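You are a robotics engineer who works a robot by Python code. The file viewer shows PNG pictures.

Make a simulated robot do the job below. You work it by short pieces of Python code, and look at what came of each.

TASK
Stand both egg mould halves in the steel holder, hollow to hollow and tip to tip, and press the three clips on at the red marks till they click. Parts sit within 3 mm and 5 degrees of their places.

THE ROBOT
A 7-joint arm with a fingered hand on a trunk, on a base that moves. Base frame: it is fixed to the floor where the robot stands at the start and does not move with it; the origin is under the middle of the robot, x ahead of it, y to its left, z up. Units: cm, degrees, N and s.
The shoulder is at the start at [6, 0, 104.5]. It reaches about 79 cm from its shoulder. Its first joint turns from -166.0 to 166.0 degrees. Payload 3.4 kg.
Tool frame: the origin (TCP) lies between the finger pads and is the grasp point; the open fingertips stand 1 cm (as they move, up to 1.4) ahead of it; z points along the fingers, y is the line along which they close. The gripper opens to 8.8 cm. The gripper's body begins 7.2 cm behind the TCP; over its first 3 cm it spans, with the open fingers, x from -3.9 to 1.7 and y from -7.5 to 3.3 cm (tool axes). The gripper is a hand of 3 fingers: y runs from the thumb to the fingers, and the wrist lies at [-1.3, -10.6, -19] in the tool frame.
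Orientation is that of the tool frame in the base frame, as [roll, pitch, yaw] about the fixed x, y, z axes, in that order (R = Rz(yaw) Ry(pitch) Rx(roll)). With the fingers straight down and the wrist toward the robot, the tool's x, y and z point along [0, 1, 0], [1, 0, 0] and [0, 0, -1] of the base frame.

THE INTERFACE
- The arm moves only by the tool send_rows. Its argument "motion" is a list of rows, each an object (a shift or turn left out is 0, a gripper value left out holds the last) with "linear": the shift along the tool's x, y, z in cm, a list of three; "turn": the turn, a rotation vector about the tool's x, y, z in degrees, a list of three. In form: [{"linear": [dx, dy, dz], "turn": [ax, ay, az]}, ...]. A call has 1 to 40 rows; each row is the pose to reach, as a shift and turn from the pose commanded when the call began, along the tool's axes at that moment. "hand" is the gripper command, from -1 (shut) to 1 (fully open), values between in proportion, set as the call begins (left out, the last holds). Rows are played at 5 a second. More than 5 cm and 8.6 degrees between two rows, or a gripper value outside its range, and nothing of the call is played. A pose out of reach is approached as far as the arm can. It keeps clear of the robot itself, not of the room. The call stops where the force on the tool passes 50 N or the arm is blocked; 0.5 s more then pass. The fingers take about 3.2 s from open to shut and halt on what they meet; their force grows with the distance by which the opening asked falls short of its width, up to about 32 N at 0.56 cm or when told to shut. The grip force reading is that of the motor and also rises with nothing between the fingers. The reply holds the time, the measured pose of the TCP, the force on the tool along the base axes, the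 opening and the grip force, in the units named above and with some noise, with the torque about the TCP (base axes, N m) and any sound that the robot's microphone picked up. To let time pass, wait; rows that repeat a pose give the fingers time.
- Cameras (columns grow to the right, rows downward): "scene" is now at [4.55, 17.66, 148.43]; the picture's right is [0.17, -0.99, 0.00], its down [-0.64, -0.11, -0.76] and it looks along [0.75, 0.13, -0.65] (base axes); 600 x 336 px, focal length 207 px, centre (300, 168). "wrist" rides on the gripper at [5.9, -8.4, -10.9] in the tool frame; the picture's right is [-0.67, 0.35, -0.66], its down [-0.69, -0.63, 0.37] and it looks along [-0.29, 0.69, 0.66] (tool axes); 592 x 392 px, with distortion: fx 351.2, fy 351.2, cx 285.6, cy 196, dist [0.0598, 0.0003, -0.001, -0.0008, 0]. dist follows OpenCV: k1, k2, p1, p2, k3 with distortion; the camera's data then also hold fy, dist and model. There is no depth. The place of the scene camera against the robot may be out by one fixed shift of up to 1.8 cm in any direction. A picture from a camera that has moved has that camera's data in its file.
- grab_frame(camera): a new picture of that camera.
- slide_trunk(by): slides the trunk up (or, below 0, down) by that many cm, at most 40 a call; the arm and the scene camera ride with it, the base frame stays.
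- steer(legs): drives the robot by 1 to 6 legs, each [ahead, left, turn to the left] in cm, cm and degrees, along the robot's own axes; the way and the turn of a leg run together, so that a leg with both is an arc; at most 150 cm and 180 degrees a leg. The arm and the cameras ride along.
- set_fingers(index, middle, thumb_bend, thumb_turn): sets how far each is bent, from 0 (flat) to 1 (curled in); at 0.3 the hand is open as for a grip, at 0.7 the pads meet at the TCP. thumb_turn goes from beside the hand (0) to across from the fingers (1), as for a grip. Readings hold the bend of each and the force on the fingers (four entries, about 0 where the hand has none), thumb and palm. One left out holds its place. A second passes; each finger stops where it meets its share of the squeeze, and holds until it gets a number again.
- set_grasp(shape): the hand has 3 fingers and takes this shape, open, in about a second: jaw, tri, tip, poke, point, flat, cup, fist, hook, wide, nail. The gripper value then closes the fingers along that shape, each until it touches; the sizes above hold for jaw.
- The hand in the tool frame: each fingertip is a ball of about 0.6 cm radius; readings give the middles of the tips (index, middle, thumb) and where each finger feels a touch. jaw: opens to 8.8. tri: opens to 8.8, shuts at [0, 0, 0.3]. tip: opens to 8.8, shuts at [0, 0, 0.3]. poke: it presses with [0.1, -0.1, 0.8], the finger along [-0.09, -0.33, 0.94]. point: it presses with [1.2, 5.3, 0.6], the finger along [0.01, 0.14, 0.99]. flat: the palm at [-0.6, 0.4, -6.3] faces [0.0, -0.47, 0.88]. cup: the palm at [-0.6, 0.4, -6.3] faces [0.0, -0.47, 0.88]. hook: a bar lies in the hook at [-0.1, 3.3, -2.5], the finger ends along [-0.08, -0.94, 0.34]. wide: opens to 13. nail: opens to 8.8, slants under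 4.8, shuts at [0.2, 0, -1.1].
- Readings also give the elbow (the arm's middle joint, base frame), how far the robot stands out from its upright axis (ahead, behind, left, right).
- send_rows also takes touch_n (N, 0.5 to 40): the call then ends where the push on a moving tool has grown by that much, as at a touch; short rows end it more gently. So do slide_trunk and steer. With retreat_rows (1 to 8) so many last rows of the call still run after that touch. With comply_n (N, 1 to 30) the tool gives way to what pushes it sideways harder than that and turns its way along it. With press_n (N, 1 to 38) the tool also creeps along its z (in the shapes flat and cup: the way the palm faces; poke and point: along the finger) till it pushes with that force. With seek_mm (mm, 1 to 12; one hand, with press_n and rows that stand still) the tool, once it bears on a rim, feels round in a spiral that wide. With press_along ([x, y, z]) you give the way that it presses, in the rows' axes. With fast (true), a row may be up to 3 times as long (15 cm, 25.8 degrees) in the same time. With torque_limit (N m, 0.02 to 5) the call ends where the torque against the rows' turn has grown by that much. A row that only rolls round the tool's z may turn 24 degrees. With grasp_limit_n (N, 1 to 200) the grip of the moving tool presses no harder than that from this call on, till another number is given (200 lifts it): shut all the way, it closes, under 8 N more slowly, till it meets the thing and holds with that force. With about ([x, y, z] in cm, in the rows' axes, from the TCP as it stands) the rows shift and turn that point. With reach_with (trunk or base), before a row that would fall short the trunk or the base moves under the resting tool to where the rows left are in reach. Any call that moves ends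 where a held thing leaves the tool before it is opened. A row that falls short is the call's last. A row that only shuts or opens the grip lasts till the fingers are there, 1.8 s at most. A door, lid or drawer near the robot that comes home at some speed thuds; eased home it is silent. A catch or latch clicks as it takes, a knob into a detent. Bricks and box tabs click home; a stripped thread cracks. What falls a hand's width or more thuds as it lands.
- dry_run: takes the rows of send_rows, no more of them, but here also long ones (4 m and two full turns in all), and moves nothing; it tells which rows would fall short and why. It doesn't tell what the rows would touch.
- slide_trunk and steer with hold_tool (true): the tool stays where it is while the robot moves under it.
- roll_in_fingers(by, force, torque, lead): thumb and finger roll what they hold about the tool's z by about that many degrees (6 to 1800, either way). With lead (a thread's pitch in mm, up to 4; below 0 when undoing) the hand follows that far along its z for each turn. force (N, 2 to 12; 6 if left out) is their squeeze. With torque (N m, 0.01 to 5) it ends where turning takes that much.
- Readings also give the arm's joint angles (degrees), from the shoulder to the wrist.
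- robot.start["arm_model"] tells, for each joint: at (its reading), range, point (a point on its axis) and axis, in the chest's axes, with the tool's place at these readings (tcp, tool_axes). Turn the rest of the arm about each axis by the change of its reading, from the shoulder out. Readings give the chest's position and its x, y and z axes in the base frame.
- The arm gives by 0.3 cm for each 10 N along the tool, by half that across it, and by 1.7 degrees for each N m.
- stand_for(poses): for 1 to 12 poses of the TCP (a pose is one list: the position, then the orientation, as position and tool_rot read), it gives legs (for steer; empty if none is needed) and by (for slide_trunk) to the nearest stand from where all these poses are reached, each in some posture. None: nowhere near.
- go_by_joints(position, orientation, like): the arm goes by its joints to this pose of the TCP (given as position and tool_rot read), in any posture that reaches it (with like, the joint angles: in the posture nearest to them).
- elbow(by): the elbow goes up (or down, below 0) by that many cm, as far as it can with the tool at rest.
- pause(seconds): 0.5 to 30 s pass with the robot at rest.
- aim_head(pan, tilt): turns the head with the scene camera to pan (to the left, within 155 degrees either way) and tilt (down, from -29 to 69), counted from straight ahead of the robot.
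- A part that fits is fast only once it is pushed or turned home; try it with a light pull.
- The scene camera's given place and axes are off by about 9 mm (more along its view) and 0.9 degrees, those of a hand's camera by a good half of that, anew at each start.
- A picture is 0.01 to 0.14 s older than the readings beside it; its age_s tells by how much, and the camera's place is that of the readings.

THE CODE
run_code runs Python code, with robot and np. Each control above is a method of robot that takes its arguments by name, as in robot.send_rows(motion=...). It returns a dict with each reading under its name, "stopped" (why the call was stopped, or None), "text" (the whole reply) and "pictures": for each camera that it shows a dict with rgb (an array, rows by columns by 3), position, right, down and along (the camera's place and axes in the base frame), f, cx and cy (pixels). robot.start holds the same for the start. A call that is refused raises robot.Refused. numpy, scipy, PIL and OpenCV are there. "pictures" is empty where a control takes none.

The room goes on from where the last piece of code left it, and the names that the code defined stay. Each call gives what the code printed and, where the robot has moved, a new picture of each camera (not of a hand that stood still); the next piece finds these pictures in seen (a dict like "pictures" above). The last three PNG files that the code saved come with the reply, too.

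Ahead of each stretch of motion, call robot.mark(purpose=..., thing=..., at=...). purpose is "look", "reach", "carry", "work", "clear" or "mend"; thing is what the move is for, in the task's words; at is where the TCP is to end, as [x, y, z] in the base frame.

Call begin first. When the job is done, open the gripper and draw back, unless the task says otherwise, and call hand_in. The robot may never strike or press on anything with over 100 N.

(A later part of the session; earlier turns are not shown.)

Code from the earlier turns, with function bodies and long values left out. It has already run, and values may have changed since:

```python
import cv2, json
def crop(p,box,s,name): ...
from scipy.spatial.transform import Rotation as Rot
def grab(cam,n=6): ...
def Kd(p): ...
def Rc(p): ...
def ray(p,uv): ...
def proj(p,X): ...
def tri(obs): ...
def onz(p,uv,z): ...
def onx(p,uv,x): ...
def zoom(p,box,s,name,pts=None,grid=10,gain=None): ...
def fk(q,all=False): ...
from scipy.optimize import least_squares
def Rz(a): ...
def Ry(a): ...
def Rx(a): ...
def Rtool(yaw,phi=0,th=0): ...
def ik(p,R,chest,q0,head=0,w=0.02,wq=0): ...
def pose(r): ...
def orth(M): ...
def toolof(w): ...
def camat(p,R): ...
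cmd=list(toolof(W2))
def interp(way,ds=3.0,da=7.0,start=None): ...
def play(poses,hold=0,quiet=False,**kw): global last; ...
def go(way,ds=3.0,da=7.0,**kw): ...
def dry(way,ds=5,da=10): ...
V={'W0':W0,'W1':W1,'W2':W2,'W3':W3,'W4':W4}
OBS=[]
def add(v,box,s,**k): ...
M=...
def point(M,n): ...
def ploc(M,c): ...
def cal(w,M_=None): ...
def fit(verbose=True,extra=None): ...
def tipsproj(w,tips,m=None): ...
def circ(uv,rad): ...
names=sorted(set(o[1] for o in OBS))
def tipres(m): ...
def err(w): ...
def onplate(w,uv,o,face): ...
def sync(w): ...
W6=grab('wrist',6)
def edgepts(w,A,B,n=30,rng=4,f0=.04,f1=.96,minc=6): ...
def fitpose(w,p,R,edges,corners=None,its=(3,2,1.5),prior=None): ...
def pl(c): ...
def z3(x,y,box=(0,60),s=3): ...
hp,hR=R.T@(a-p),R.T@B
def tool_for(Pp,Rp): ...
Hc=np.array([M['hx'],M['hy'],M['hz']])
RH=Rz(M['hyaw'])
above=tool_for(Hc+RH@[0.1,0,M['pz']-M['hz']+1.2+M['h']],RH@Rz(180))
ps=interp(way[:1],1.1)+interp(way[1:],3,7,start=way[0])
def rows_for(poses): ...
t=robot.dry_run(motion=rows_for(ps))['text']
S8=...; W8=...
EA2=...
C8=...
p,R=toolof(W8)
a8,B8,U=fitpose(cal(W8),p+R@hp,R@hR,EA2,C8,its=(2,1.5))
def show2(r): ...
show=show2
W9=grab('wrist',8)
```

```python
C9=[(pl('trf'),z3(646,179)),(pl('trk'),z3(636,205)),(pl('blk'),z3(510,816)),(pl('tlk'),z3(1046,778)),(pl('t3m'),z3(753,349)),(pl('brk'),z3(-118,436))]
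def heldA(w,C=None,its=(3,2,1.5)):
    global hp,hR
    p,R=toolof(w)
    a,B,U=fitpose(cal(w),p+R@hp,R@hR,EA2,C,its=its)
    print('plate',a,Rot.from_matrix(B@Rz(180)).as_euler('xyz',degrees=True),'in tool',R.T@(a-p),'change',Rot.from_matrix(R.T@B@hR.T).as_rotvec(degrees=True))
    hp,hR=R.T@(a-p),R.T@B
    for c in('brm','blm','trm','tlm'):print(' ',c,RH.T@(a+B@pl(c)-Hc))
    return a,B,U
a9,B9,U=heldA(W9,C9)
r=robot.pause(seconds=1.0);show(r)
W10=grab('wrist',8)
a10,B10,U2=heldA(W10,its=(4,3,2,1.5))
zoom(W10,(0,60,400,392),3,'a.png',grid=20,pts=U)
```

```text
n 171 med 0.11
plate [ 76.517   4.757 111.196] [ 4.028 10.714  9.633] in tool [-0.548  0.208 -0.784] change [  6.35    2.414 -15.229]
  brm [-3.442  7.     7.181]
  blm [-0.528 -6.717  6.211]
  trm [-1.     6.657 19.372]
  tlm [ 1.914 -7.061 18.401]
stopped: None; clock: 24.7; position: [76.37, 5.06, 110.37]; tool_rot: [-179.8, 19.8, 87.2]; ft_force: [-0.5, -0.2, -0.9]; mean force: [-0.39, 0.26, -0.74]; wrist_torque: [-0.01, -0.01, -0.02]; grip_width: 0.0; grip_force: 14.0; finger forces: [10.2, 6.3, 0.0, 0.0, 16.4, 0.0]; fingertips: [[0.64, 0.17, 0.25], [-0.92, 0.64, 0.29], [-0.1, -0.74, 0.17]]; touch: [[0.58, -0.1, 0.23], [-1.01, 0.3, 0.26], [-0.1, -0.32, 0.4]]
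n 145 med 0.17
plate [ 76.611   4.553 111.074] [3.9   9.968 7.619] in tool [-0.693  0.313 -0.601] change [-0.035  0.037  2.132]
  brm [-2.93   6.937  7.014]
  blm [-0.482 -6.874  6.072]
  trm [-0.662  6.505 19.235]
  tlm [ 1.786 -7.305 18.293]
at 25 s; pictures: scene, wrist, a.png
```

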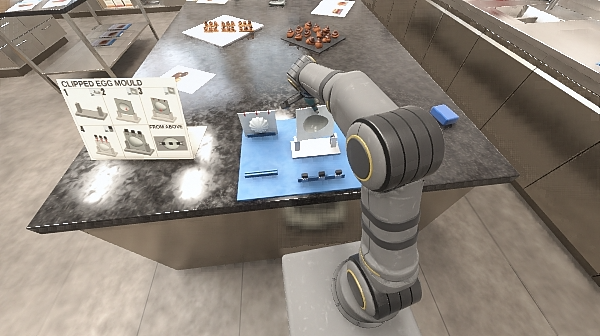

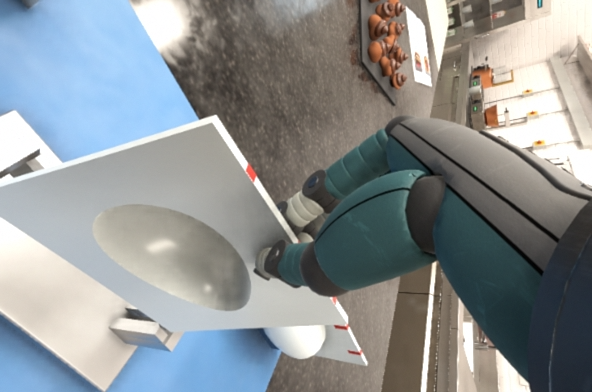

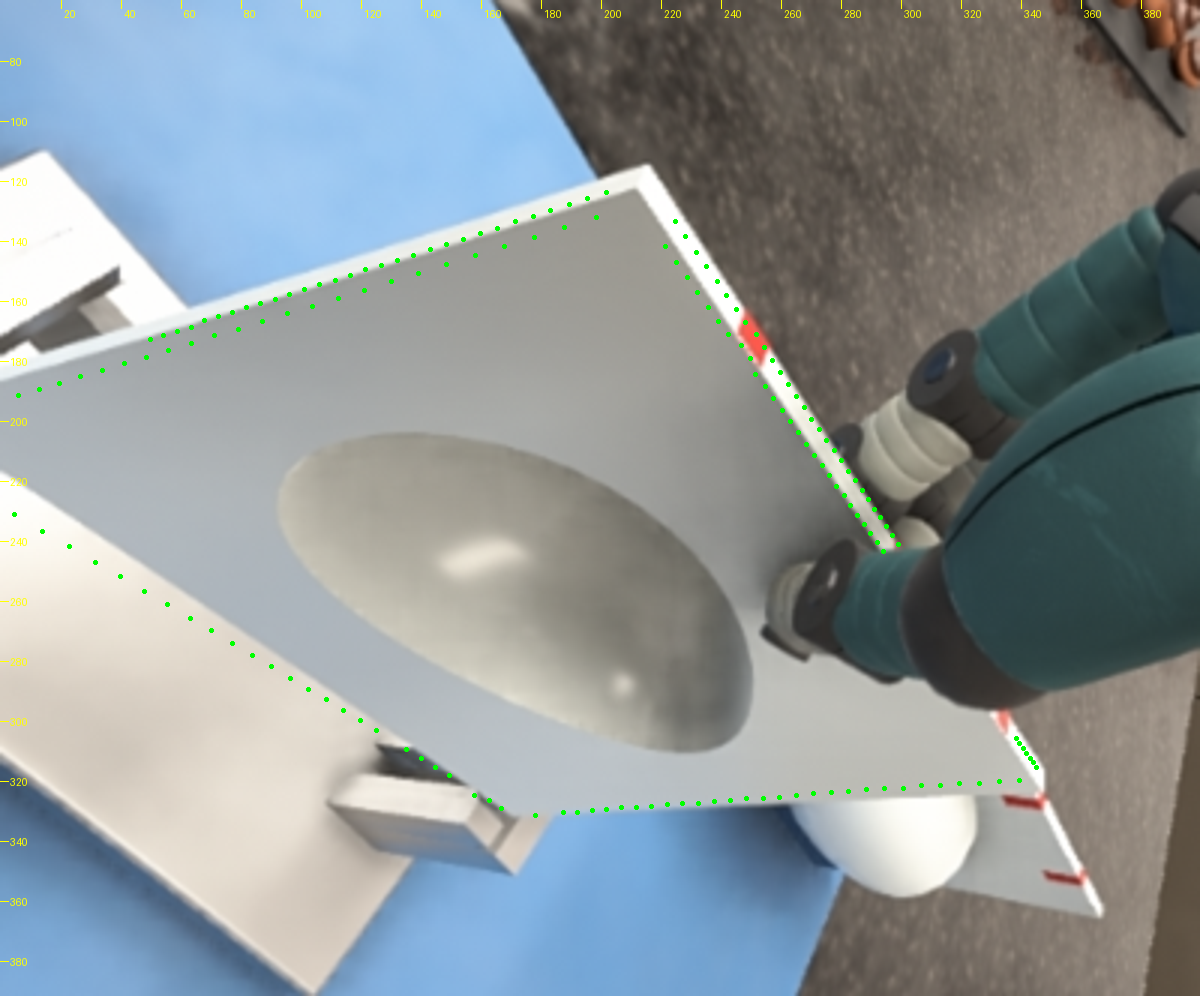

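```python
from scipy.optimize import minimize
from scipy.ndimage import gaussian_filter
def gradims(w,s):
    im=w['rgb'].astype(float)
    return gaussian_filter(im,(s,s,0),order=(0,1,0)),gaussian_filter(im,(s,s,0),order=(1,0,0))
def projf(w,X):
    Xc=(X-w['position'])@Rc(w).T;x=Xc[...,0]/Xc[...,2];y=Xc[...,1]/Xc[...,2];k1,k2,p1,p2,_=w.get('dist',np.zeros(5));r2=x*x+y*y;d=1+k1*r2+k2*r2*r2
    return np.stack([w['f']*(x*d+2*p1*x*y+p2*(r2+2*x*x))+w['cx'],w['f']*(y*d+p1*(r2+2*y*y)+2*p2*x*y)+w['cy']],-1)
def search(w,p,R,edges,sp=.12,sr=3,pivot=np.zeros(3),seed=0):
    L=[];D=[]
    for e in edges:
        o=dict(n=30,f0=.04,f1=.96);o.update(e[2] if len(e)>2 else {})
        for s in np.linspace(o['f0'],o['f1'],max(4,o['n']//2)): L.append(e[0]+(e[1]-e[0])*s);D.append((e[1]-e[0])*1e-3)
    L=np.array(L)-pivot;D=np.array(D);rg=np.random.default_rng(seed);pv=p+R@pivot
    def score(X,G):
        Rs=Rot.from_rotvec(X[:,3:],degrees=True).as_matrix()@R
        P=pv+X[:,None,:3]+np.einsum('nij,lj->nli',Rs,L);u=projf(w,P);t=projf(w,P+np.einsum('nij,lj->nli',Rs,D))-u;t/=np.linalg.norm(t,axis=-1,keepdims=True)
        mx,my=u[...,0].astype(np.float32),u[...,1].astype(np.float32)
        gx,gy=[cv2.remap(g,mx,my,cv2.INTER_LINEAR) for g in G]
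        g=np.linalg.norm(gx*-t[...,1:2]+gy*t[...,0:1],axis=-1)
        return np.sqrt(g).mean(1)-.01*((X/sd0)**2).sum(1)
    sd0=np.r_[[sp]*3,[sr]*3];X=rg.normal(size=(20000,6))*sd0
    for s,k in((1.3,.4),(1.1,.3),(1,.2),(.8,.12),(.8,.08),(.8,.05),(.8,.03)):
        G=[g.astype(np.float32) for g in gradims(w,s)];sc=score(X,G);top=X[np.argsort(-sc)[:60]]
        X=np.r_[top,np.repeat(top,80,0)+rg.normal(size=(4800,6))*sd0*k]
    x=top[0];Rn=Rot.from_rotvec(x[3:],degrees=True).as_matrix()@R
    print('score',sc.max().round(2));return pv+x[:3]-Rn@pivot,Rn
def heldA(w,sr=3):
    global hp,hR
    p,R=toolof(w);c=cal(w)
    a,B=search(c,p+R@hp,R@hR,EA2,sr=sr,pivot=np.array([0,0,-1.]))
    a,B,U=fitpose(c,a,B,EA2,its=(2,1.5))
    print('plate',a,Rot.from_matrix(B@Rz(180)).as_euler('xyz',degrees=True),'in tool',R.T@(a-p),'change',Rot.from_matrix(R.T@B@hR.T).as_rotvec(degrees=True))
    hp,hR=R.T@(a-p),R.T@B
    for c in('brm','blm','trm','tlm'):print(' ',c,RH.T@(a+B@pl(c)-Hc))
    return a,B,U
p,R=toolof(W9);hp,hR=R.T@(a9-p),R.T@B9
a10,B10,U=heldA(W10)
W11=grab('wrist',8);print(np.abs(W11['rgb'].astype(float)-W10['rgb']).mean())
def hl(n): return RH.T@(point(M,n)-Hc)
EH=[(hl('H_FL'),hl('H_FR'),dict(n=60)),(hl('H_FR'),hl('H_BR'),dict(f1=.38)),(hl('H_BL'),hl('H_BR'),dict(f0=.01,f1=.12)),(hl('H_BL'),hl('H_FL'),dict(f0=.01,f1=.1,n=10)),
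 (hl('R_FIB'),hl('R_FIT'),dict(n=15)),(hl('R_FOB'),hl('R_FOT'),dict(f0=.4,n=15)),(hl('R_FIT'),hl('R_FOT'),dict(n=15)),(hl('R_FOT'),hl('R_BOT'),dict(f1=.35,n=10))]
ah,Bh=search(cal(W10),Hc,RH,EH,sp=.12,sr=.1)
def hprior(a,B): return np.r_[Rot.from_matrix(B@RH.T).as_rotvec(degrees=True)/.1,(a-Hc)/.3]
ah,Bh,UH=fitpose(cal(W10),ah,Bh,EH,its=(2,1.5),prior=hprior);print('holder',ah-Hc,Rot.from_matrix(Bh@RH.T).as_rotvec(degrees=True))
zoom(W10,(0,60,400,392),3,'a.png',grid=20,pts=np.r_[U,UH])
zoom(W9,(0,100,80,200),10,'b.png')
```

```text
score 6.52
n 170 med 0.12
plate [ 76.492   4.79  111.177] [3.61  9.676 7.351] in tool [-0.512  0.181 -0.776] change [-0.284 -0.186  2.454]
  brm [-2.964  7.133  7.068]
  blm [-0.563 -6.69   6.195]
  trm [-0.77   6.741 19.304]
  tlm [ 1.63  -7.082 18.431]
1.5805970192130907
score 5.44
n 139 med 0.1
holder [-0.03  -0.265 -0.066] [ 1.114 -0.026  0.775]
at 25 s; pictures: a.png, b.png
```

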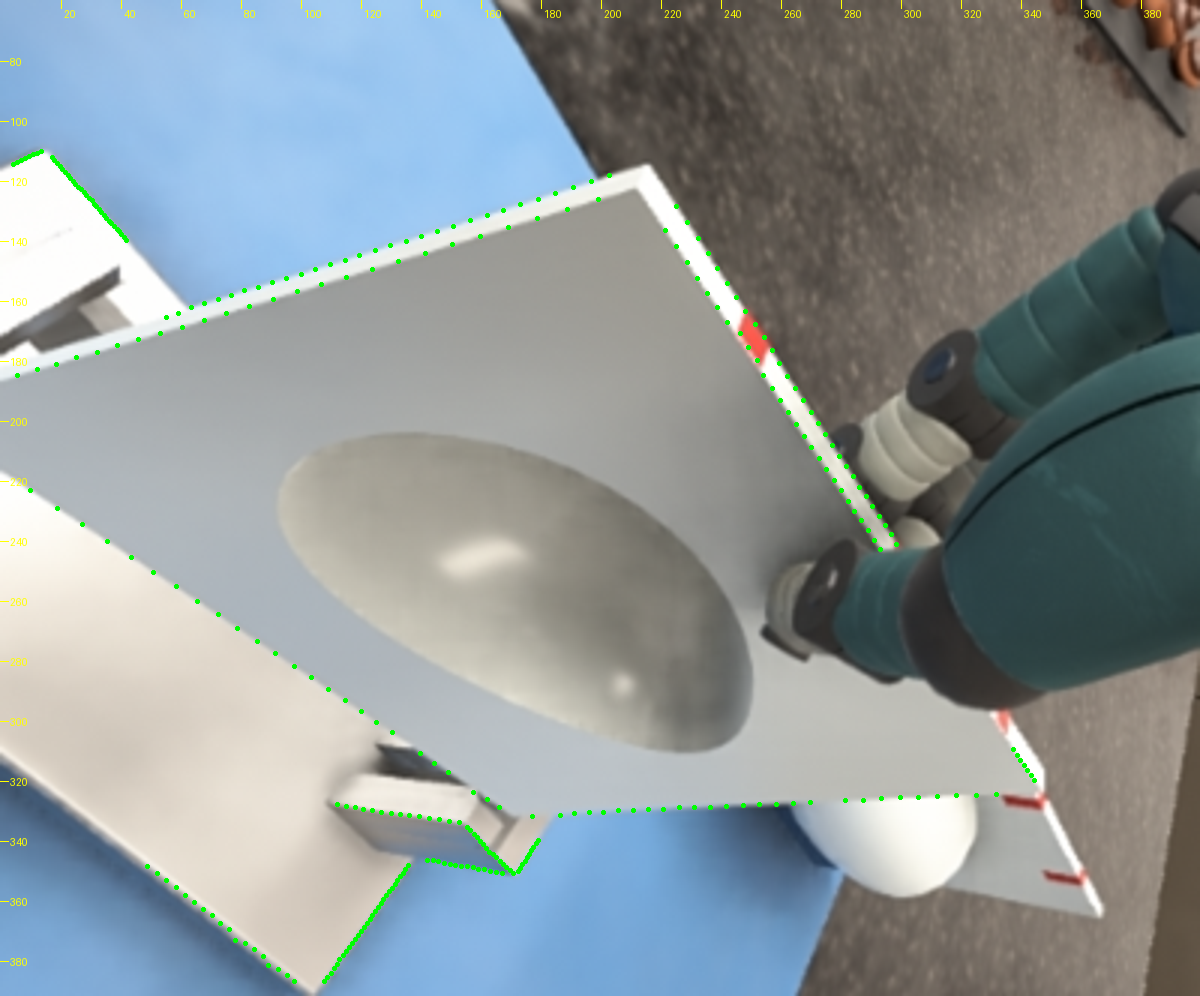

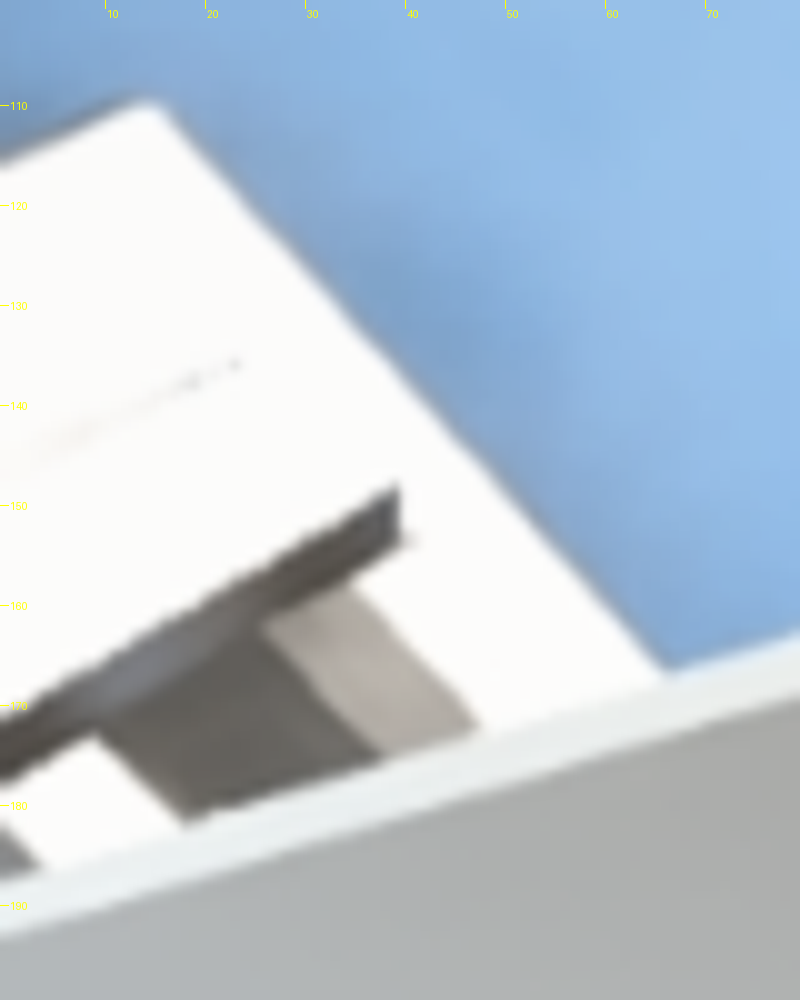

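```python
V['W8']=W8;V['W6']=W6
M.update(sx=.45,mx=.75,ew=7.1,em=7.4,cd=.5)
for v in V: M.update({v+'dx':0,v+'dy':0,v+'dz':0,v+'ra':0,v+'rb':0,v+'rc':0})
_point=point
def point(M,n):
    o,c=n.split('_')
    if o in('L','R') and len(c)==4:
        x={'p':M['px'],'m':M['mx'],'s':M['sx']}[c[1]]*(-1 if c[0]=='F' else 1)
        y={'I':M['pi'],'O':M['po'],'w':M['ew'],'m':M['em']}[c[2]]*(1 if o=='L' else -1)
        z={'B':M['hz'],'T':M['pz'],'C':M['pz']-M['cd']}[c[3]]
        return np.array([M['hx'],M['hy'],z])+Rz(M['hyaw'])@[x,y,0]
    return _point(M,n)
add('W8',(90,280),9,R_FIB=(168,427),R_FOB=(320,565),R_FOT=(735,647),R_FIT=(581,487),H_FR=(132,1003),R_BsIB=(312,247),R_FmIT=(627,415),R_FpwT=(660,570),R_FpmT=(675,582),R_FmwT=(700,492))
add('W8',(0,100),10,H_BL=(147,93),L_BpmT=(396,479),L_BpwT=(409,538),L_BmwT=(349,579),L_BswC=(257,623),L_FmwT=(92,735))
add('W4',(160,305),11,L_FpmT=(703,553),L_BpmT=(890,745),L_FpwT=(685,583),L_BpwT=(880,773),L_FmwT=(738,630),L_FmIT=(672,750),L_BmwT=(833,735),L_BmIT=(778,848),L_BsIC=(718,822),L_BswC=(772,712),L_BsIB=(360,782))
add('W3',(130,140),12,L_FpmT=(760,208),L_BpmT=(997,193),L_FmwT=(835,230),L_FmIT=(860,328),L_BmwT=(955,225),L_BmIT=(980,322),L_BsIC=(925,340),L_BswC=(903,245))
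add('W3',(170,255),12,R_FmIT=(778,190),R_FmwT=(802,295),R_BsIC=(840,172),R_BswC=(865,270),R_BmIT=(890,150),R_BmwT=(917,255),R_FpmT=(765,352),R_BpmT=(978,262))
add('W8',(0,60),3,B_trm=(1101,912))
add('W6',(0,60),3,A_trf=(665,116),A_trk=(646,134),A_brk=(88,301),A_blk=(552,797),A_tlk=(1044,865),A_t3m=(753,304),A_t2m=(895,568))
def calv(k,m):
    w=cal(V[k],m);w['position']=w['position']+[m[k+'dx'],m[k+'dy'],m[k+'dz']]
    w['right'],w['down'],w['along']=Rot.from_rotvec([m[k+'ra'],m[k+'rb'],m[k+'rc']],degrees=True).as_matrix()@Rc(w);return w
def fit():
    ks=list(M);nm=sorted(set(o[1] for o in OBS))
    def f(x):
        m=dict(zip(ks,x));C={k:calv(k,m) for k in V};PP={n:point(m,n) for n in nm}
        res=[(projf(C[v],PP[n])-uv)/.5 for v,n,uv in OBS]
        pr=[m['ex']/.5,m['ey']/.5,m['ez']/.5,m['rx']/.6,m['ry']/.6,m['rz']/.6]+[m[n+'lean']/2 for n in 'ABSE']+[(m[n+'yaw']-m['hyaw'])/.2 for n in 'ABSEc']+[(m[n+'lean']-m['Alean'])/.2 for n in 'BSE']
        pr+=[m[k+s]/.08 for k in V for s in('dx','dy','dz')]+[m[k+s]/.08 for k in V for s in('ra','rb','rc')]
        return np.r_[np.ravel(res),pr,tipres(m)]
    s=least_squares(f,[M[k] for k in ks],loss='soft_l1',f_scale=2,max_nfev=15)
    sd=np.sqrt(np.diag(np.linalg.inv(s.jac.T@s.jac)));M.update(zip(ks,s.x))
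    e=s.fun[:2*len(OBS)].reshape(-1,2)*.5
    print('rms',np.sqrt((e**2).mean()))
    print(', '.join(f'{k}={M[k]:.2f}±{d:.2f}' for k,d in zip(ks,sd) if k[0]!='W'))
    for v in V: print(v,np.array([M[v+s] for s in('dx','dy','dz','ra','rb','rc')]))
    print([(o[0],o[1],x.round(1).tolist()) for o,x in zip(OBS,e) if np.abs(x).max()>1.2])
fit()
```

```text
rms 0.3482413695276549
ex=-0.09±0.05, ey=-0.88±0.05, ez=-0.66±0.08, rx=0.21±0.12, ry=0.33±0.08, rz=0.69±0.10, hx=76.07±0.06, hy=4.83±0.06, hyaw=-3.47±0.16, hz=92.40±0.11, bx=4.43±0.02, by=9.40±0.03, px=1.30±0.01, pi=6.10±0.02, po=8.20±0.02, pz=97.78±0.10, w=13.95±0.04, h=12.34±0.04, t=0.44±0.02, z0=91.39±0.12, ms=4.59±0.02, cw=1.07±0.01, cl=1.98±0.01, cz=95.39±0.12, cyaw=-3.50±0.23, C1x=61.47±0.05, C1y=11.72±0.05, C2x=61.10±0.05, C2y=5.75±0.04, C3x=60.72±0.06, C3y=-0.22±0.04, Ax=67.20±0.06, Ay=26.85±0.06, Ayaw=-3.37±0.17, Alean=-1.92±0.09, Bx=85.55±0.12, By=-17.24±0.09, Byaw=-3.50±0.22, Blean=-1.84±0.18, Sx=64.62±0.09, Sy=-15.98±0.06, Syaw=-3.59±0.20, Slean=-1.91±0.15, Ex=88.14±0.10, Ey=25.57±0.10, Eyaw=-3.41±0.25, Elean=-2.03±0.20, sx=0.46±0.03, mx=0.71±0.01, ew=7.06±0.02, em=7.35±0.02, cd=0.52±0.05
W0 [-0.037  0.034  0.002 -0.036  0.013 -0.023]
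W1 [ 0.051  0.037 -0.031 -0.04   0.007  0.027]
W2 [-0.041 -0.112  0.018  0.077  0.023  0.039]
W3 [-0.013  0.024  0.067 -0.007 -0.058  0.004]
W4 [ 0.059  0.013 -0.024 -0.004  0.036  0.022]
W5 [-0.073 -0.052  0.028 -0.036 -0.016  0.014]
W8 [ 0.016  0.051  0.049  0.027 -0.011  0.004]
W6 [ 0.037 -0.014 -0.131 -0.001  0.015 -0.084]
[('W8', 'L_BpwT', [2.8, -1.3])]
at 25 s; pictures: none, as the robot has not moved
```

```python
M['t']=.42
Hc=np.array([M['hx'],M['hy'],M['hz']]);RH=Rz(M['hyaw'])
EA2=[(pl('trf'),pl('tlf'),dict(f1=.5)),(pl('trk'),pl('tlk'),dict(f1=.5)),(pl('trk'),pl('tlk'),dict(f0=.88,f1=.98,n=8)),(pl('trk'),pl('brk')),(pl('trf'),pl('brf'),dict(f1=.6)),(pl('tlk'),pl('blk')),(pl('brk'),pl('blk'))]
a10,B10,U=heldA(W10,sr=1)
d8=np.array([M['W8dx'],M['W8dy'],M['W8dz']])
print('true tool - cmd',toolof(W10)[0]+d8-cmd[0])
cmd[0]=toolof(W10)[0]+d8;cmd[1]=toolof(W10)[1]
PH=M['pz']-M['hz']
tgt=tool_for(Hc+RH@[0.1,0,PH+0.6+M['h']],RH@Rz(180))
print(tgt[0],Rot.from_matrix(tgt[1]).as_euler('xyz',degrees=True))
robot.mark(purpose='carry',thing='first egg mould half',at=(tgt[0]-[0,0,PH+.6]).tolist())
r=go([tgt],da=3)
W12=grab('wrist',8);err(W12)
a12,B12,U=heldA(W12)
Hn=sorted(set(o[1] for o in OBS if o[1][0] in 'HLR'))
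zoom(W12,(0,60,400,392),3,'a.png',grid=20,pts=np.r_[U,proj(cal(W12),[point(M,n) for n in Hn])])
```

```text
score 6.54
n 170 med 0.08
plate [ 76.393   4.923 111.379] [3.555 9.703 6.961] in tool [-0.46   0.075 -1.009] change [ 0.146 -0.057  0.352]
  brm [-3.055  7.35   7.268]
  blm [-0.677 -6.373  6.415]
  trm [-0.875  6.973 19.41 ]
  tlm [ 1.503 -6.75  18.557]
true tool - cmd [ 0.064  0.038 -0.027]
[ 76.301   4.851 109.622] [169.251  21.329  73.013]
stopped: None; clock: 26.2; position: [76.21, 4.89, 109.54]; tool_rot: [169.2, 21.3, 73.0]; ft_force: [-0.2, 0.3, -1.3]; wrist_torque: [0.05, 0.02, 0.0]; grip_width: 0.0; grip_force: 14.0; finger forces: [10.6, 5.8, 0.1, 0.1, 16.4, 0.1]; fingertips: [[0.64, 0.17, 0.25], [-0.92, 0.64, 0.29], [-0.1, -0.74, 0.17]]; touch: [[0.59, -0.07, 0.31], [-0.93, 0.22, 0.34], [0.0, -0.39, 0.31]]
tool [ 76.249   4.773 109.559] minus cmd [-0.051 -0.078 -0.063] rot(base) [ 0.048 -0.064 -0.087]
score 6.77
n 174 med 0.07
plate [ 76.094   4.792 110.657] [ 0.072 -0.741 -6.092] in tool [-0.424  0.038 -1.025] change [ 0.303 -0.326  2.587]
  brm [0.503 6.94  5.93 ]
  blm [-0.135 -6.999  5.913]
  trm [ 0.342  6.932 18.271]
  tlm [-0.296 -7.007 18.254]
at 26 s; pictures: scene, wrist, a.png
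```

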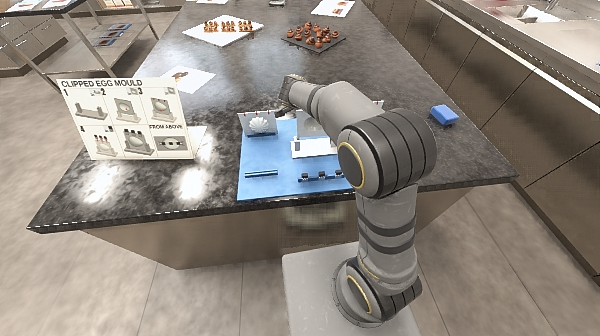

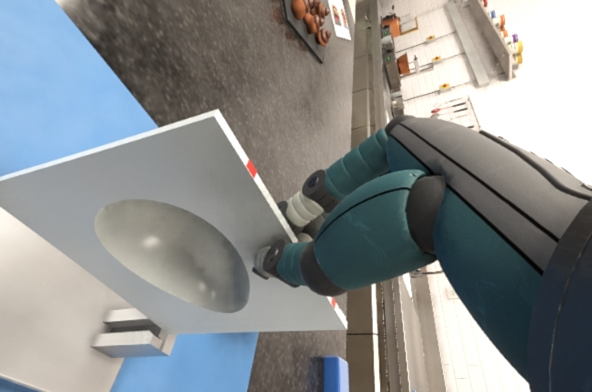

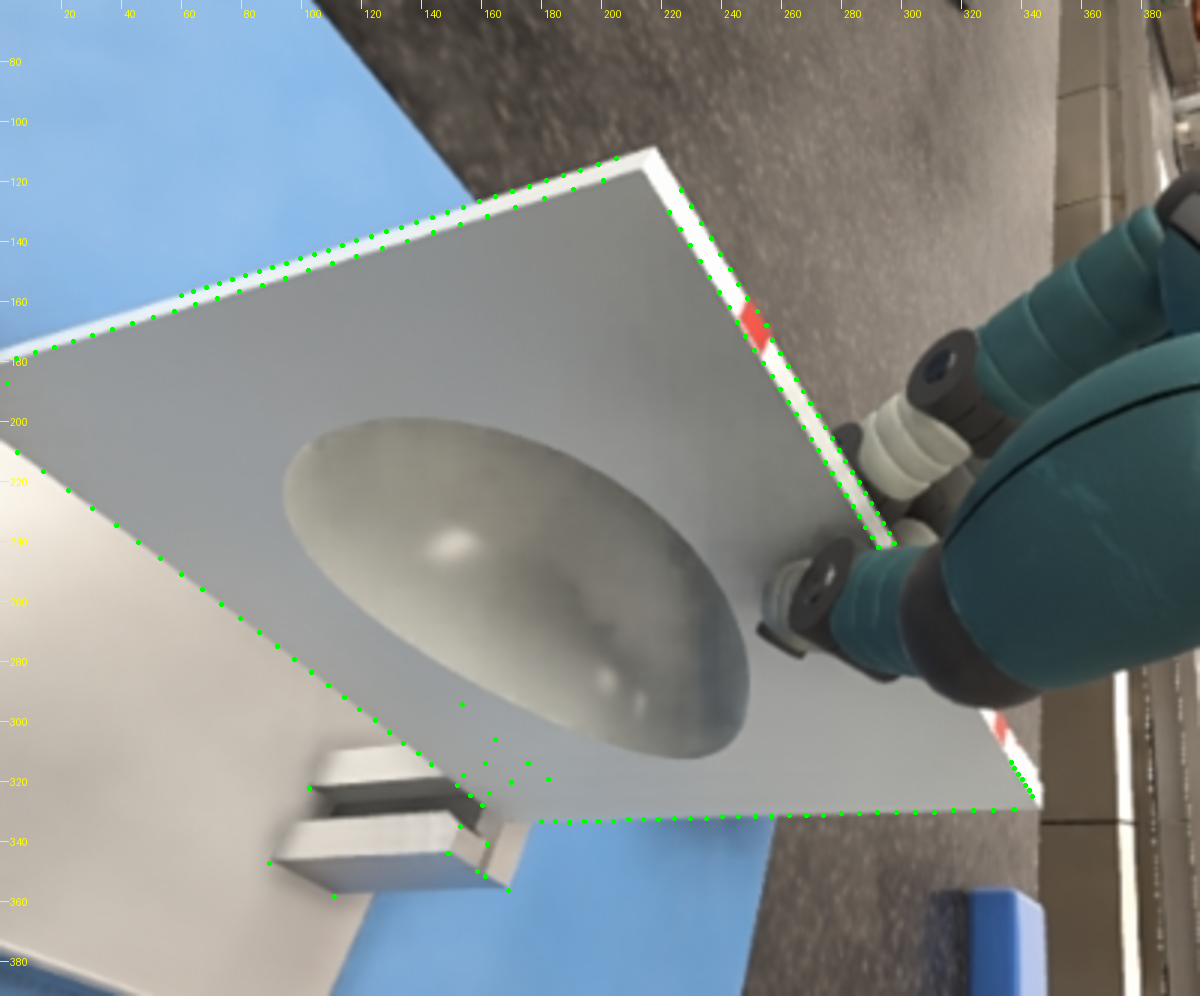

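```python
def PA(x,z,yaw=0,y=0,lean=0): 
    Rp=RH@Rz(yaw)@Ry(lean)
    return tool_for(Hc+RH@[x,y,z]+Rp@[0,0,M['h']],Rp@Rz(180))
cmd[0]=cmd[0]+[-0.04,-0.04,-0.04]
r=play([PA(0.03,PH+.55,1.0),PA(0.03,PH+.15,1.0),PA(0.03,PH-.3,1.0),PA(0.05,PH-.75,1.0),PA(0.08,PH-1.2,1.0)],touch_n=4)
W13=grab('wrist',8);err(W13)
a13,B13,U=heldA(W13)
zoom(W13,(0,60,400,392),3,'a.png',grid=20,pts=np.r_[U,proj(cal(W13),[point(M,n) for n in Hn])])
```

```text
stopped: None; clock: 27.8; position: [76.19, 4.93, 107.71]; tool_rot: [170.3, 21.7, 76.9]; ft_force: [-0.2, 0.1, -0.5]; wrist_torque: [-0.01, 0.06, 0.03]; grip_width: 0.0; grip_force: 14.2; finger forces: [10.5, 5.6, 0.0, 0.0, 16.4, 0.1]; fingertips: [[0.67, 0.31, 0.38], [-0.85, 0.53, 0.3], [0.12, -0.66, 0.31]]; touch: [[0.62, -0.05, 0.31], [-1.0, 0.31, 0.28], [0.12, -0.4, 0.34]]
tool [ 76.234   4.798 107.776] minus cmd [-0.061 -0.018 -0.048] rot(base) [ 0.007  0.333 -0.017]
score 6.54
n 171 med 0.09
plate [ 76.115   4.862 108.843] [ 0.347  0.445 -5.375] in tool [-0.359  0.041 -1.013] change [ 1.216 -0.115  2.646]
  brm [0.18  7.084 4.149]
  blm [-0.285 -6.862  4.065]
  trm [ 0.273  7.006 16.491]
  tlm [-0.192 -6.94  16.406]
at 28 s; pictures: scene, wrist, a.png
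```

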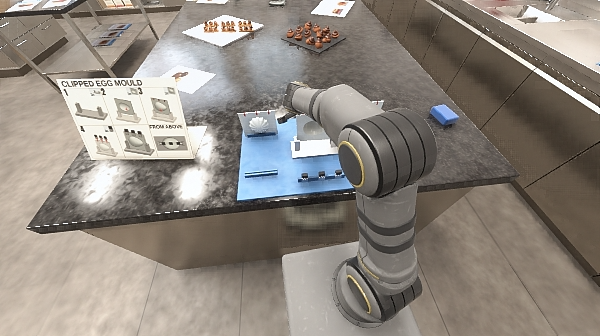

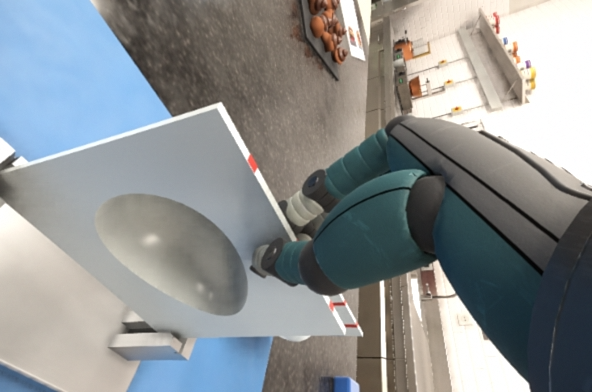

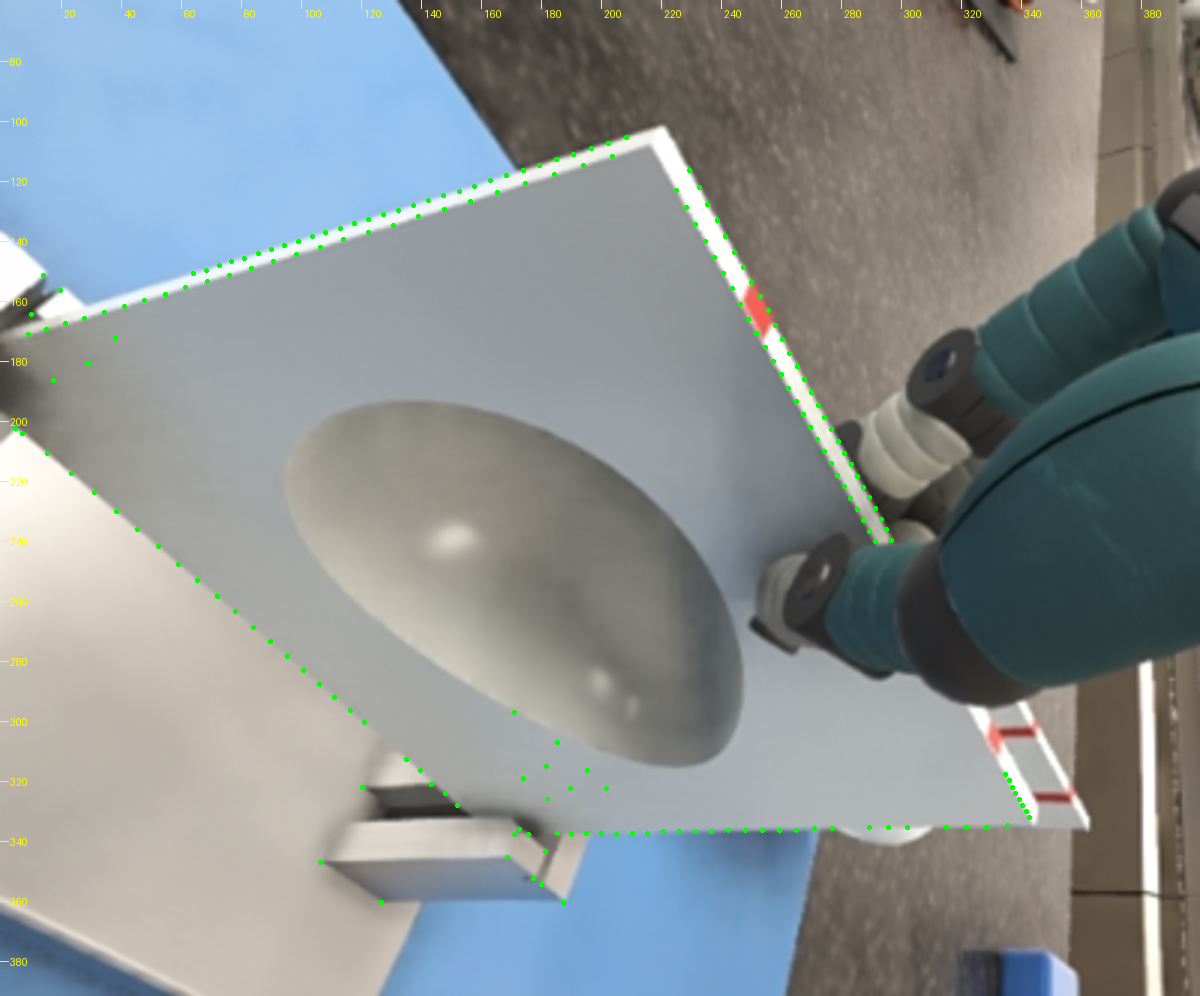

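```python
r=play([PA(0.15,3.6,0,.05),PA(0.25,3.1,.5,.05)]+[PA(0.37,z,1.0,.05,-.4) for z in(2.6,2.1,1.6,1.1,.7,.4,.15,-.05,-.15)],touch_n=4,hold=1)
W14=grab('wrist',8);err(W14)
a14,B14,U=heldA(W14)
zoom(W14,(0,60,400,392),3,'a.png',grid=20,pts=np.r_[U,proj(cal(W14),[point(M,n) for n in Hn])])
```

```text
stopped: stopped in row 12: the force on the tool changed by as much as was asked; the commanded pose now lies on the row's line, as far along as the tool got; clock: 30.6; position: [76.4, 4.81, 103.77]; tool_rot: [169.2, 21.7, 79.3]; ft_force: [-1.1, 0.9, 0.4]; wrist_torque: [0.02, 0.04, 0.04]; grip_width: 0.0; grip_force: 14.8; finger forces: [10.3, 5.5, 0.0, 0.0, 16.1, 0.0]; fingertips: [[0.49, 0.25, 0.37], [-0.9, 0.49, 0.28], [0.02, -0.73, 0.21]]; touch: [[0.5, -0.06, 0.29], [-0.91, 0.2, 0.34], [0.03, -0.37, 0.31]]
  EXTRA stopped in row 12 the force on the tool changed by as much as was asked; the commanded pose now lies on the row's line, as far along as the tool got
tool [ 76.237   4.833 103.712] minus cmd [-0.163  0.023 -0.058] rot(base) [ 0.077 -0.    -0.067]
score 6.0
n 162 med 0.13
plate [ 76.155   4.849 104.802] [-0.031 -0.731 -3.837] in tool [-0.401  0.108 -1.012] change [ 0.261 -0.35   1.128]
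  brm [0.283 6.992 0.062]
  blm [ 0.194 -6.961  0.07 ]
  trm [ 0.126  7.    12.403]
  tlm [ 0.037 -6.953 12.411]
at 31 s; pictures: scene, wrist, a.png
```

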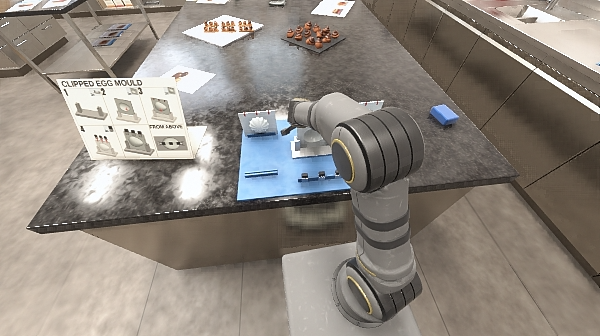

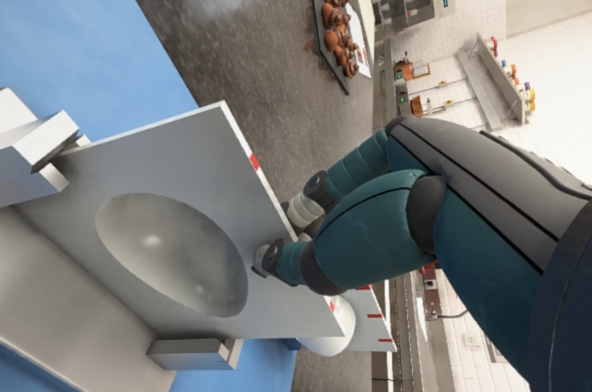

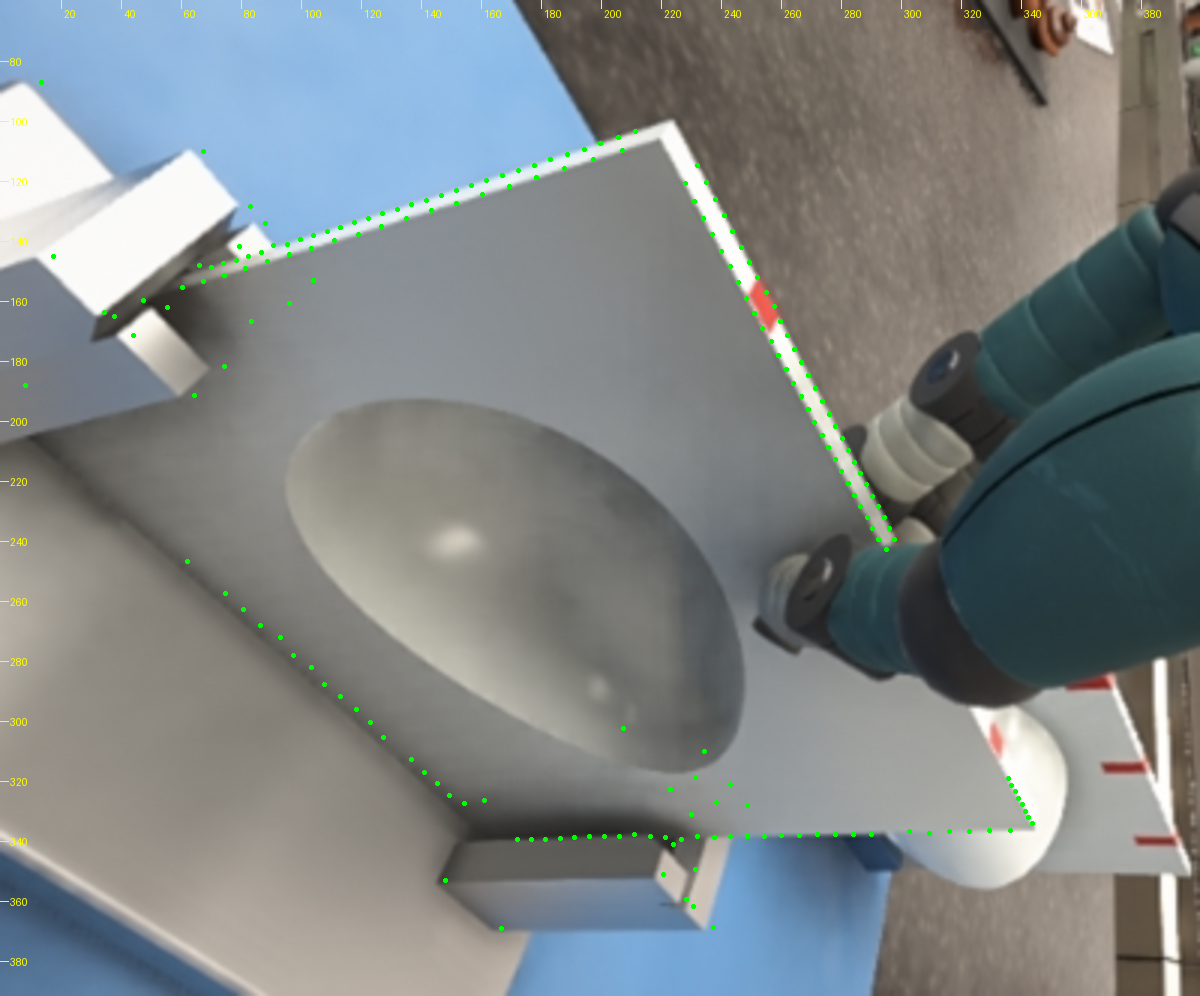

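```python
Bt=point(M,'B_t2m');RpB=Rz(M['Byaw'])@Ry(M['Blean']);RB=RpB@Rtool(0,0,-6)
up=(cmd[0]+[0,0,3.2],cmd[1])
way=[up,([80,-6,108.5],Rz(-6)@Rtool(0,-9,-8)),(Bt+[-0.2,0,2.6],RB)]
dry(way+[(Bt+[0,0,-.6],RB),(Bt+[0,0,3],RB)])
robot.mark(purpose='clear',thing='first egg mould half',at=up[0].tolist())
r=play([tuple(cmd)],hand=-0.3)
W15=grab('wrist',6)
r=go(way[:1],ds=1.2)
W16=grab('wrist',8)
zoom(W15,(0,60,400,392),3,'a.png',grid=20)
zoom(W16,(0,60,400,392),3,'b.png',grid=20,pts=proj(cal(W16),[point(M,n) for n in Hn]))
```

```text
every row is in reach
fingertips at the last pose, as now bent (base frame): [[85.5, -16.7, 106.3], [85.7, -18.0, 106.5], [84.5, -17.1, 106.4]]
stopped: None; clock: 31.9; position: [76.43, 4.77, 103.73]; tool_rot: [169.2, 21.7, 79.3]; ft_force: [-1.0, 0.4, -0.6]; mean force: [-0.16, 0.17, 0.6]; wrist_torque: [0.0, 0.0, 0.0]; grip_width: 3.02; grip_force: 0.1; finger forces: [0.0, 0.0, 0.1, 0.0, 0.0, 0.0]; fingertips: [[0.53, 2.2, 0.28], [-0.91, 2.06, 0.28], [0.05, -2.33, 0.26]]
stopped: None; clock: 33.2; position: [76.44, 4.85, 107.06]; tool_rot: [169.2, 21.7, 79.3]; ft_force: [0.2, 0.7, 0.6]; wrist_torque: [0.0, 0.0, -0.03]; grip_width: 2.91; grip_force: 0.0; finger forces: [0.0, 0.0, 0.0, 0.0, 0.0, 0.0]; fingertips: [[0.56, 2.05, 0.28], [-0.91, 2.06, 0.28], [0.01, -2.21, 0.28]]
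at 33 s; pictures: scene, wrist, a.png, b.png
```

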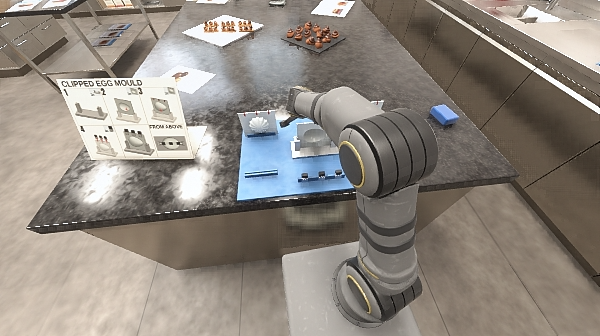

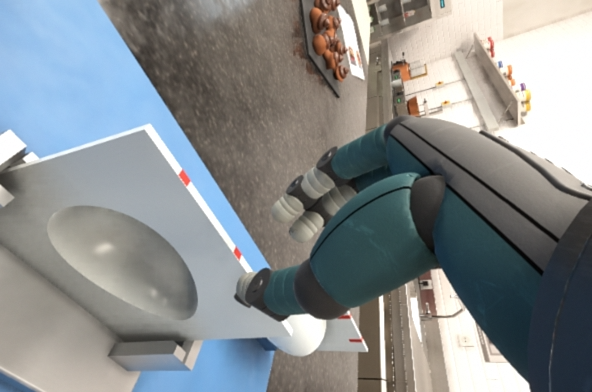

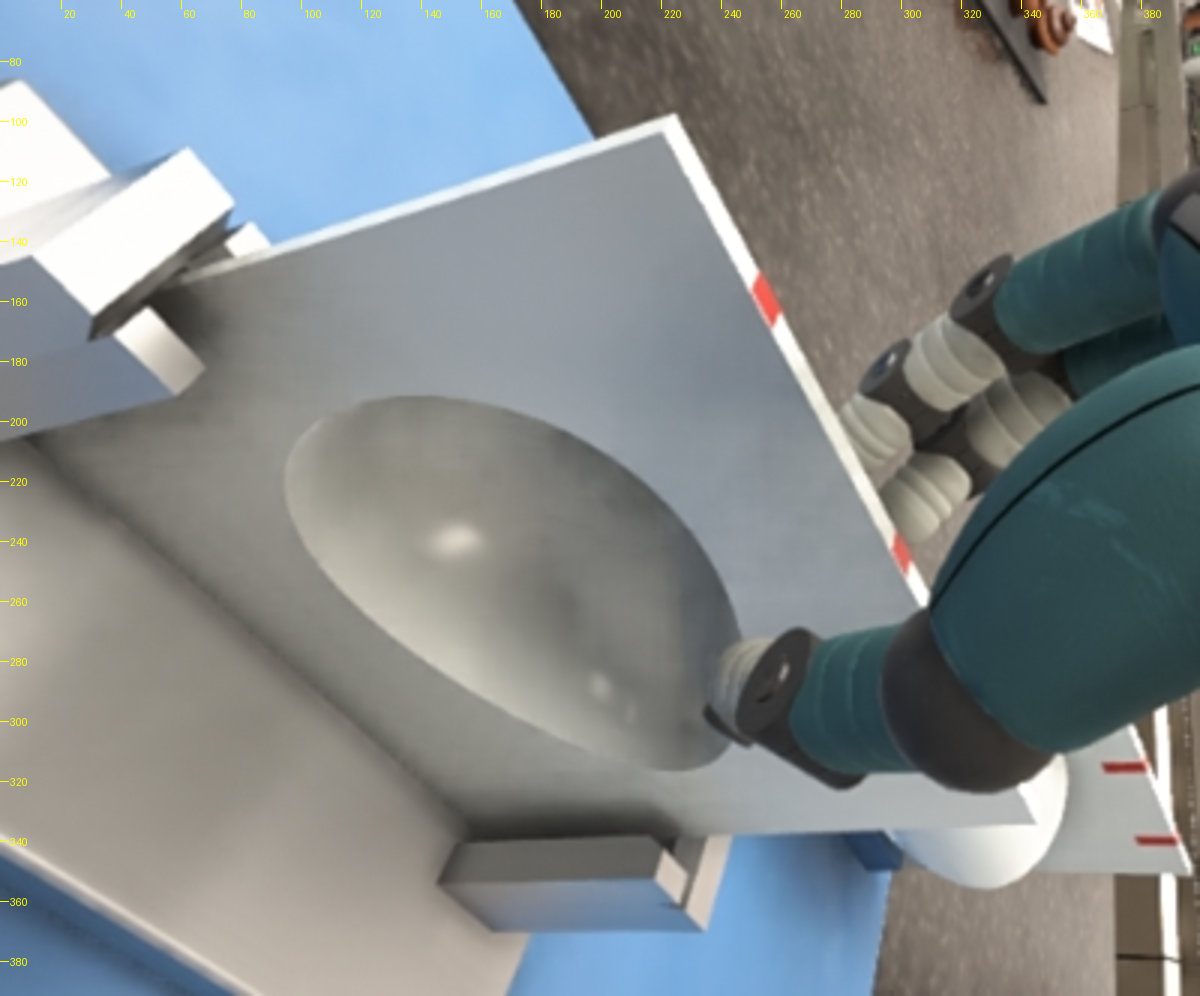

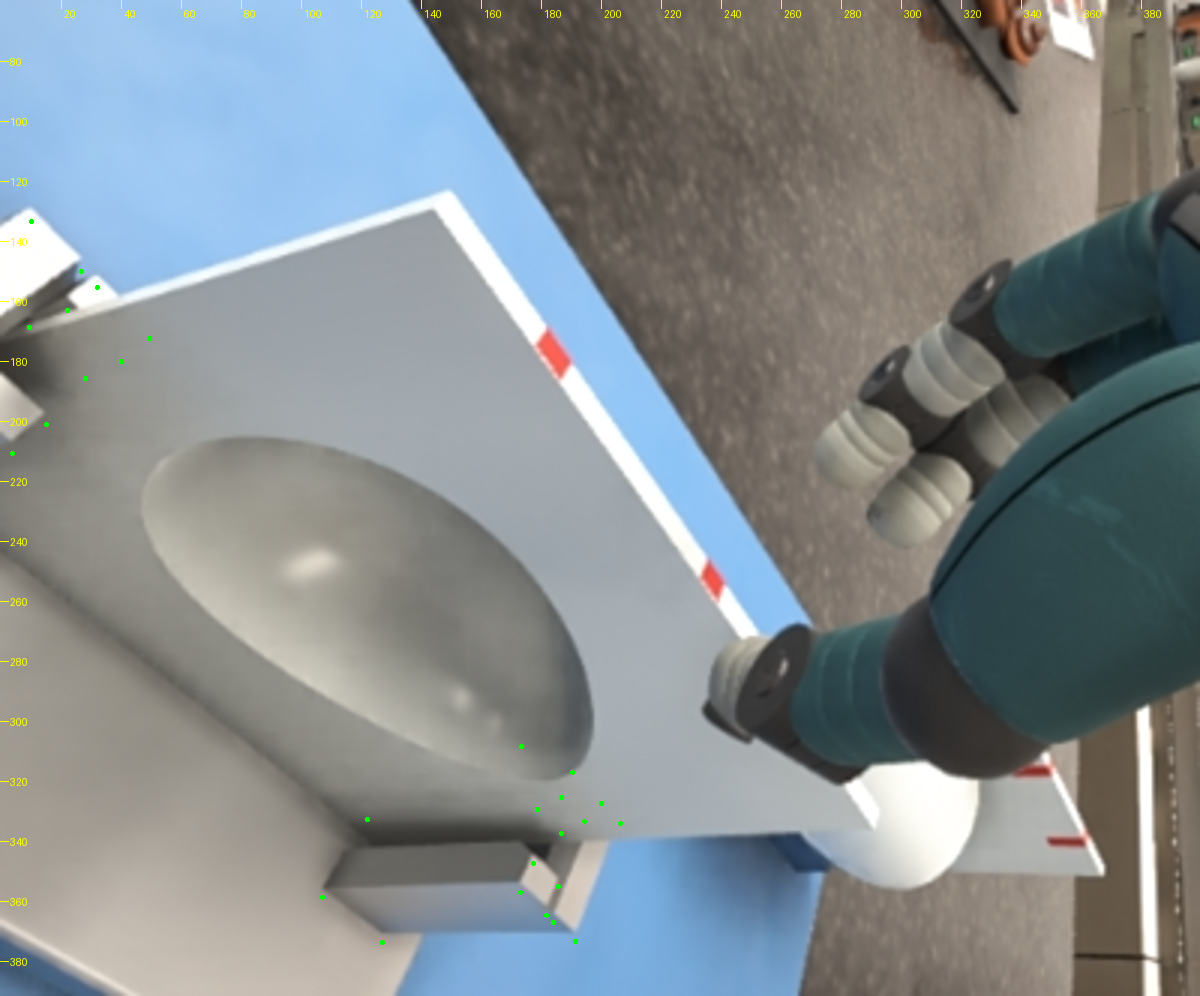

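```python
robot.mark(purpose='reach',thing='second egg mould half',at=(Bt+[0,0,-.6]).tolist())
r=go(way[1:])
W17=grab('wrist',8);err(W17)
Bn=['B_'+a+b+c for a in 'tb' for b in 'lr' for c in 'fk']+['B_t1m','B_t2m','B_t3m']
zoom(W17,(0,60,400,392),3,'a.png',grid=20,pts=proj(cal(W17),[point(M,n) for n in Bn]))
```

```text
stopped: None; clock: 35.6; position: [84.88, -17.17, 106.64]; tool_rot: [172.2, 0.1, 86.4]; ft_force: [0.9, -1.0, 0.0]; wrist_torque: [-0.01, 0.01, -0.02]; grip_width: 2.91; grip_force: 0.0; finger forces: [0.0, 0.0, 0.0, 0.1, 0.0, 0.0]; fingertips: [[0.56, 2.05, 0.28], [-0.91, 2.06, 0.28], [0.01, -2.21, 0.28]]
tool [ 84.849 -17.194 106.562] minus cmd [-0.103  0.024  0.24 ] rot(base) [-0.073  0.084 -0.148]
at 36 s; pictures: scene, wrist, a.png
```

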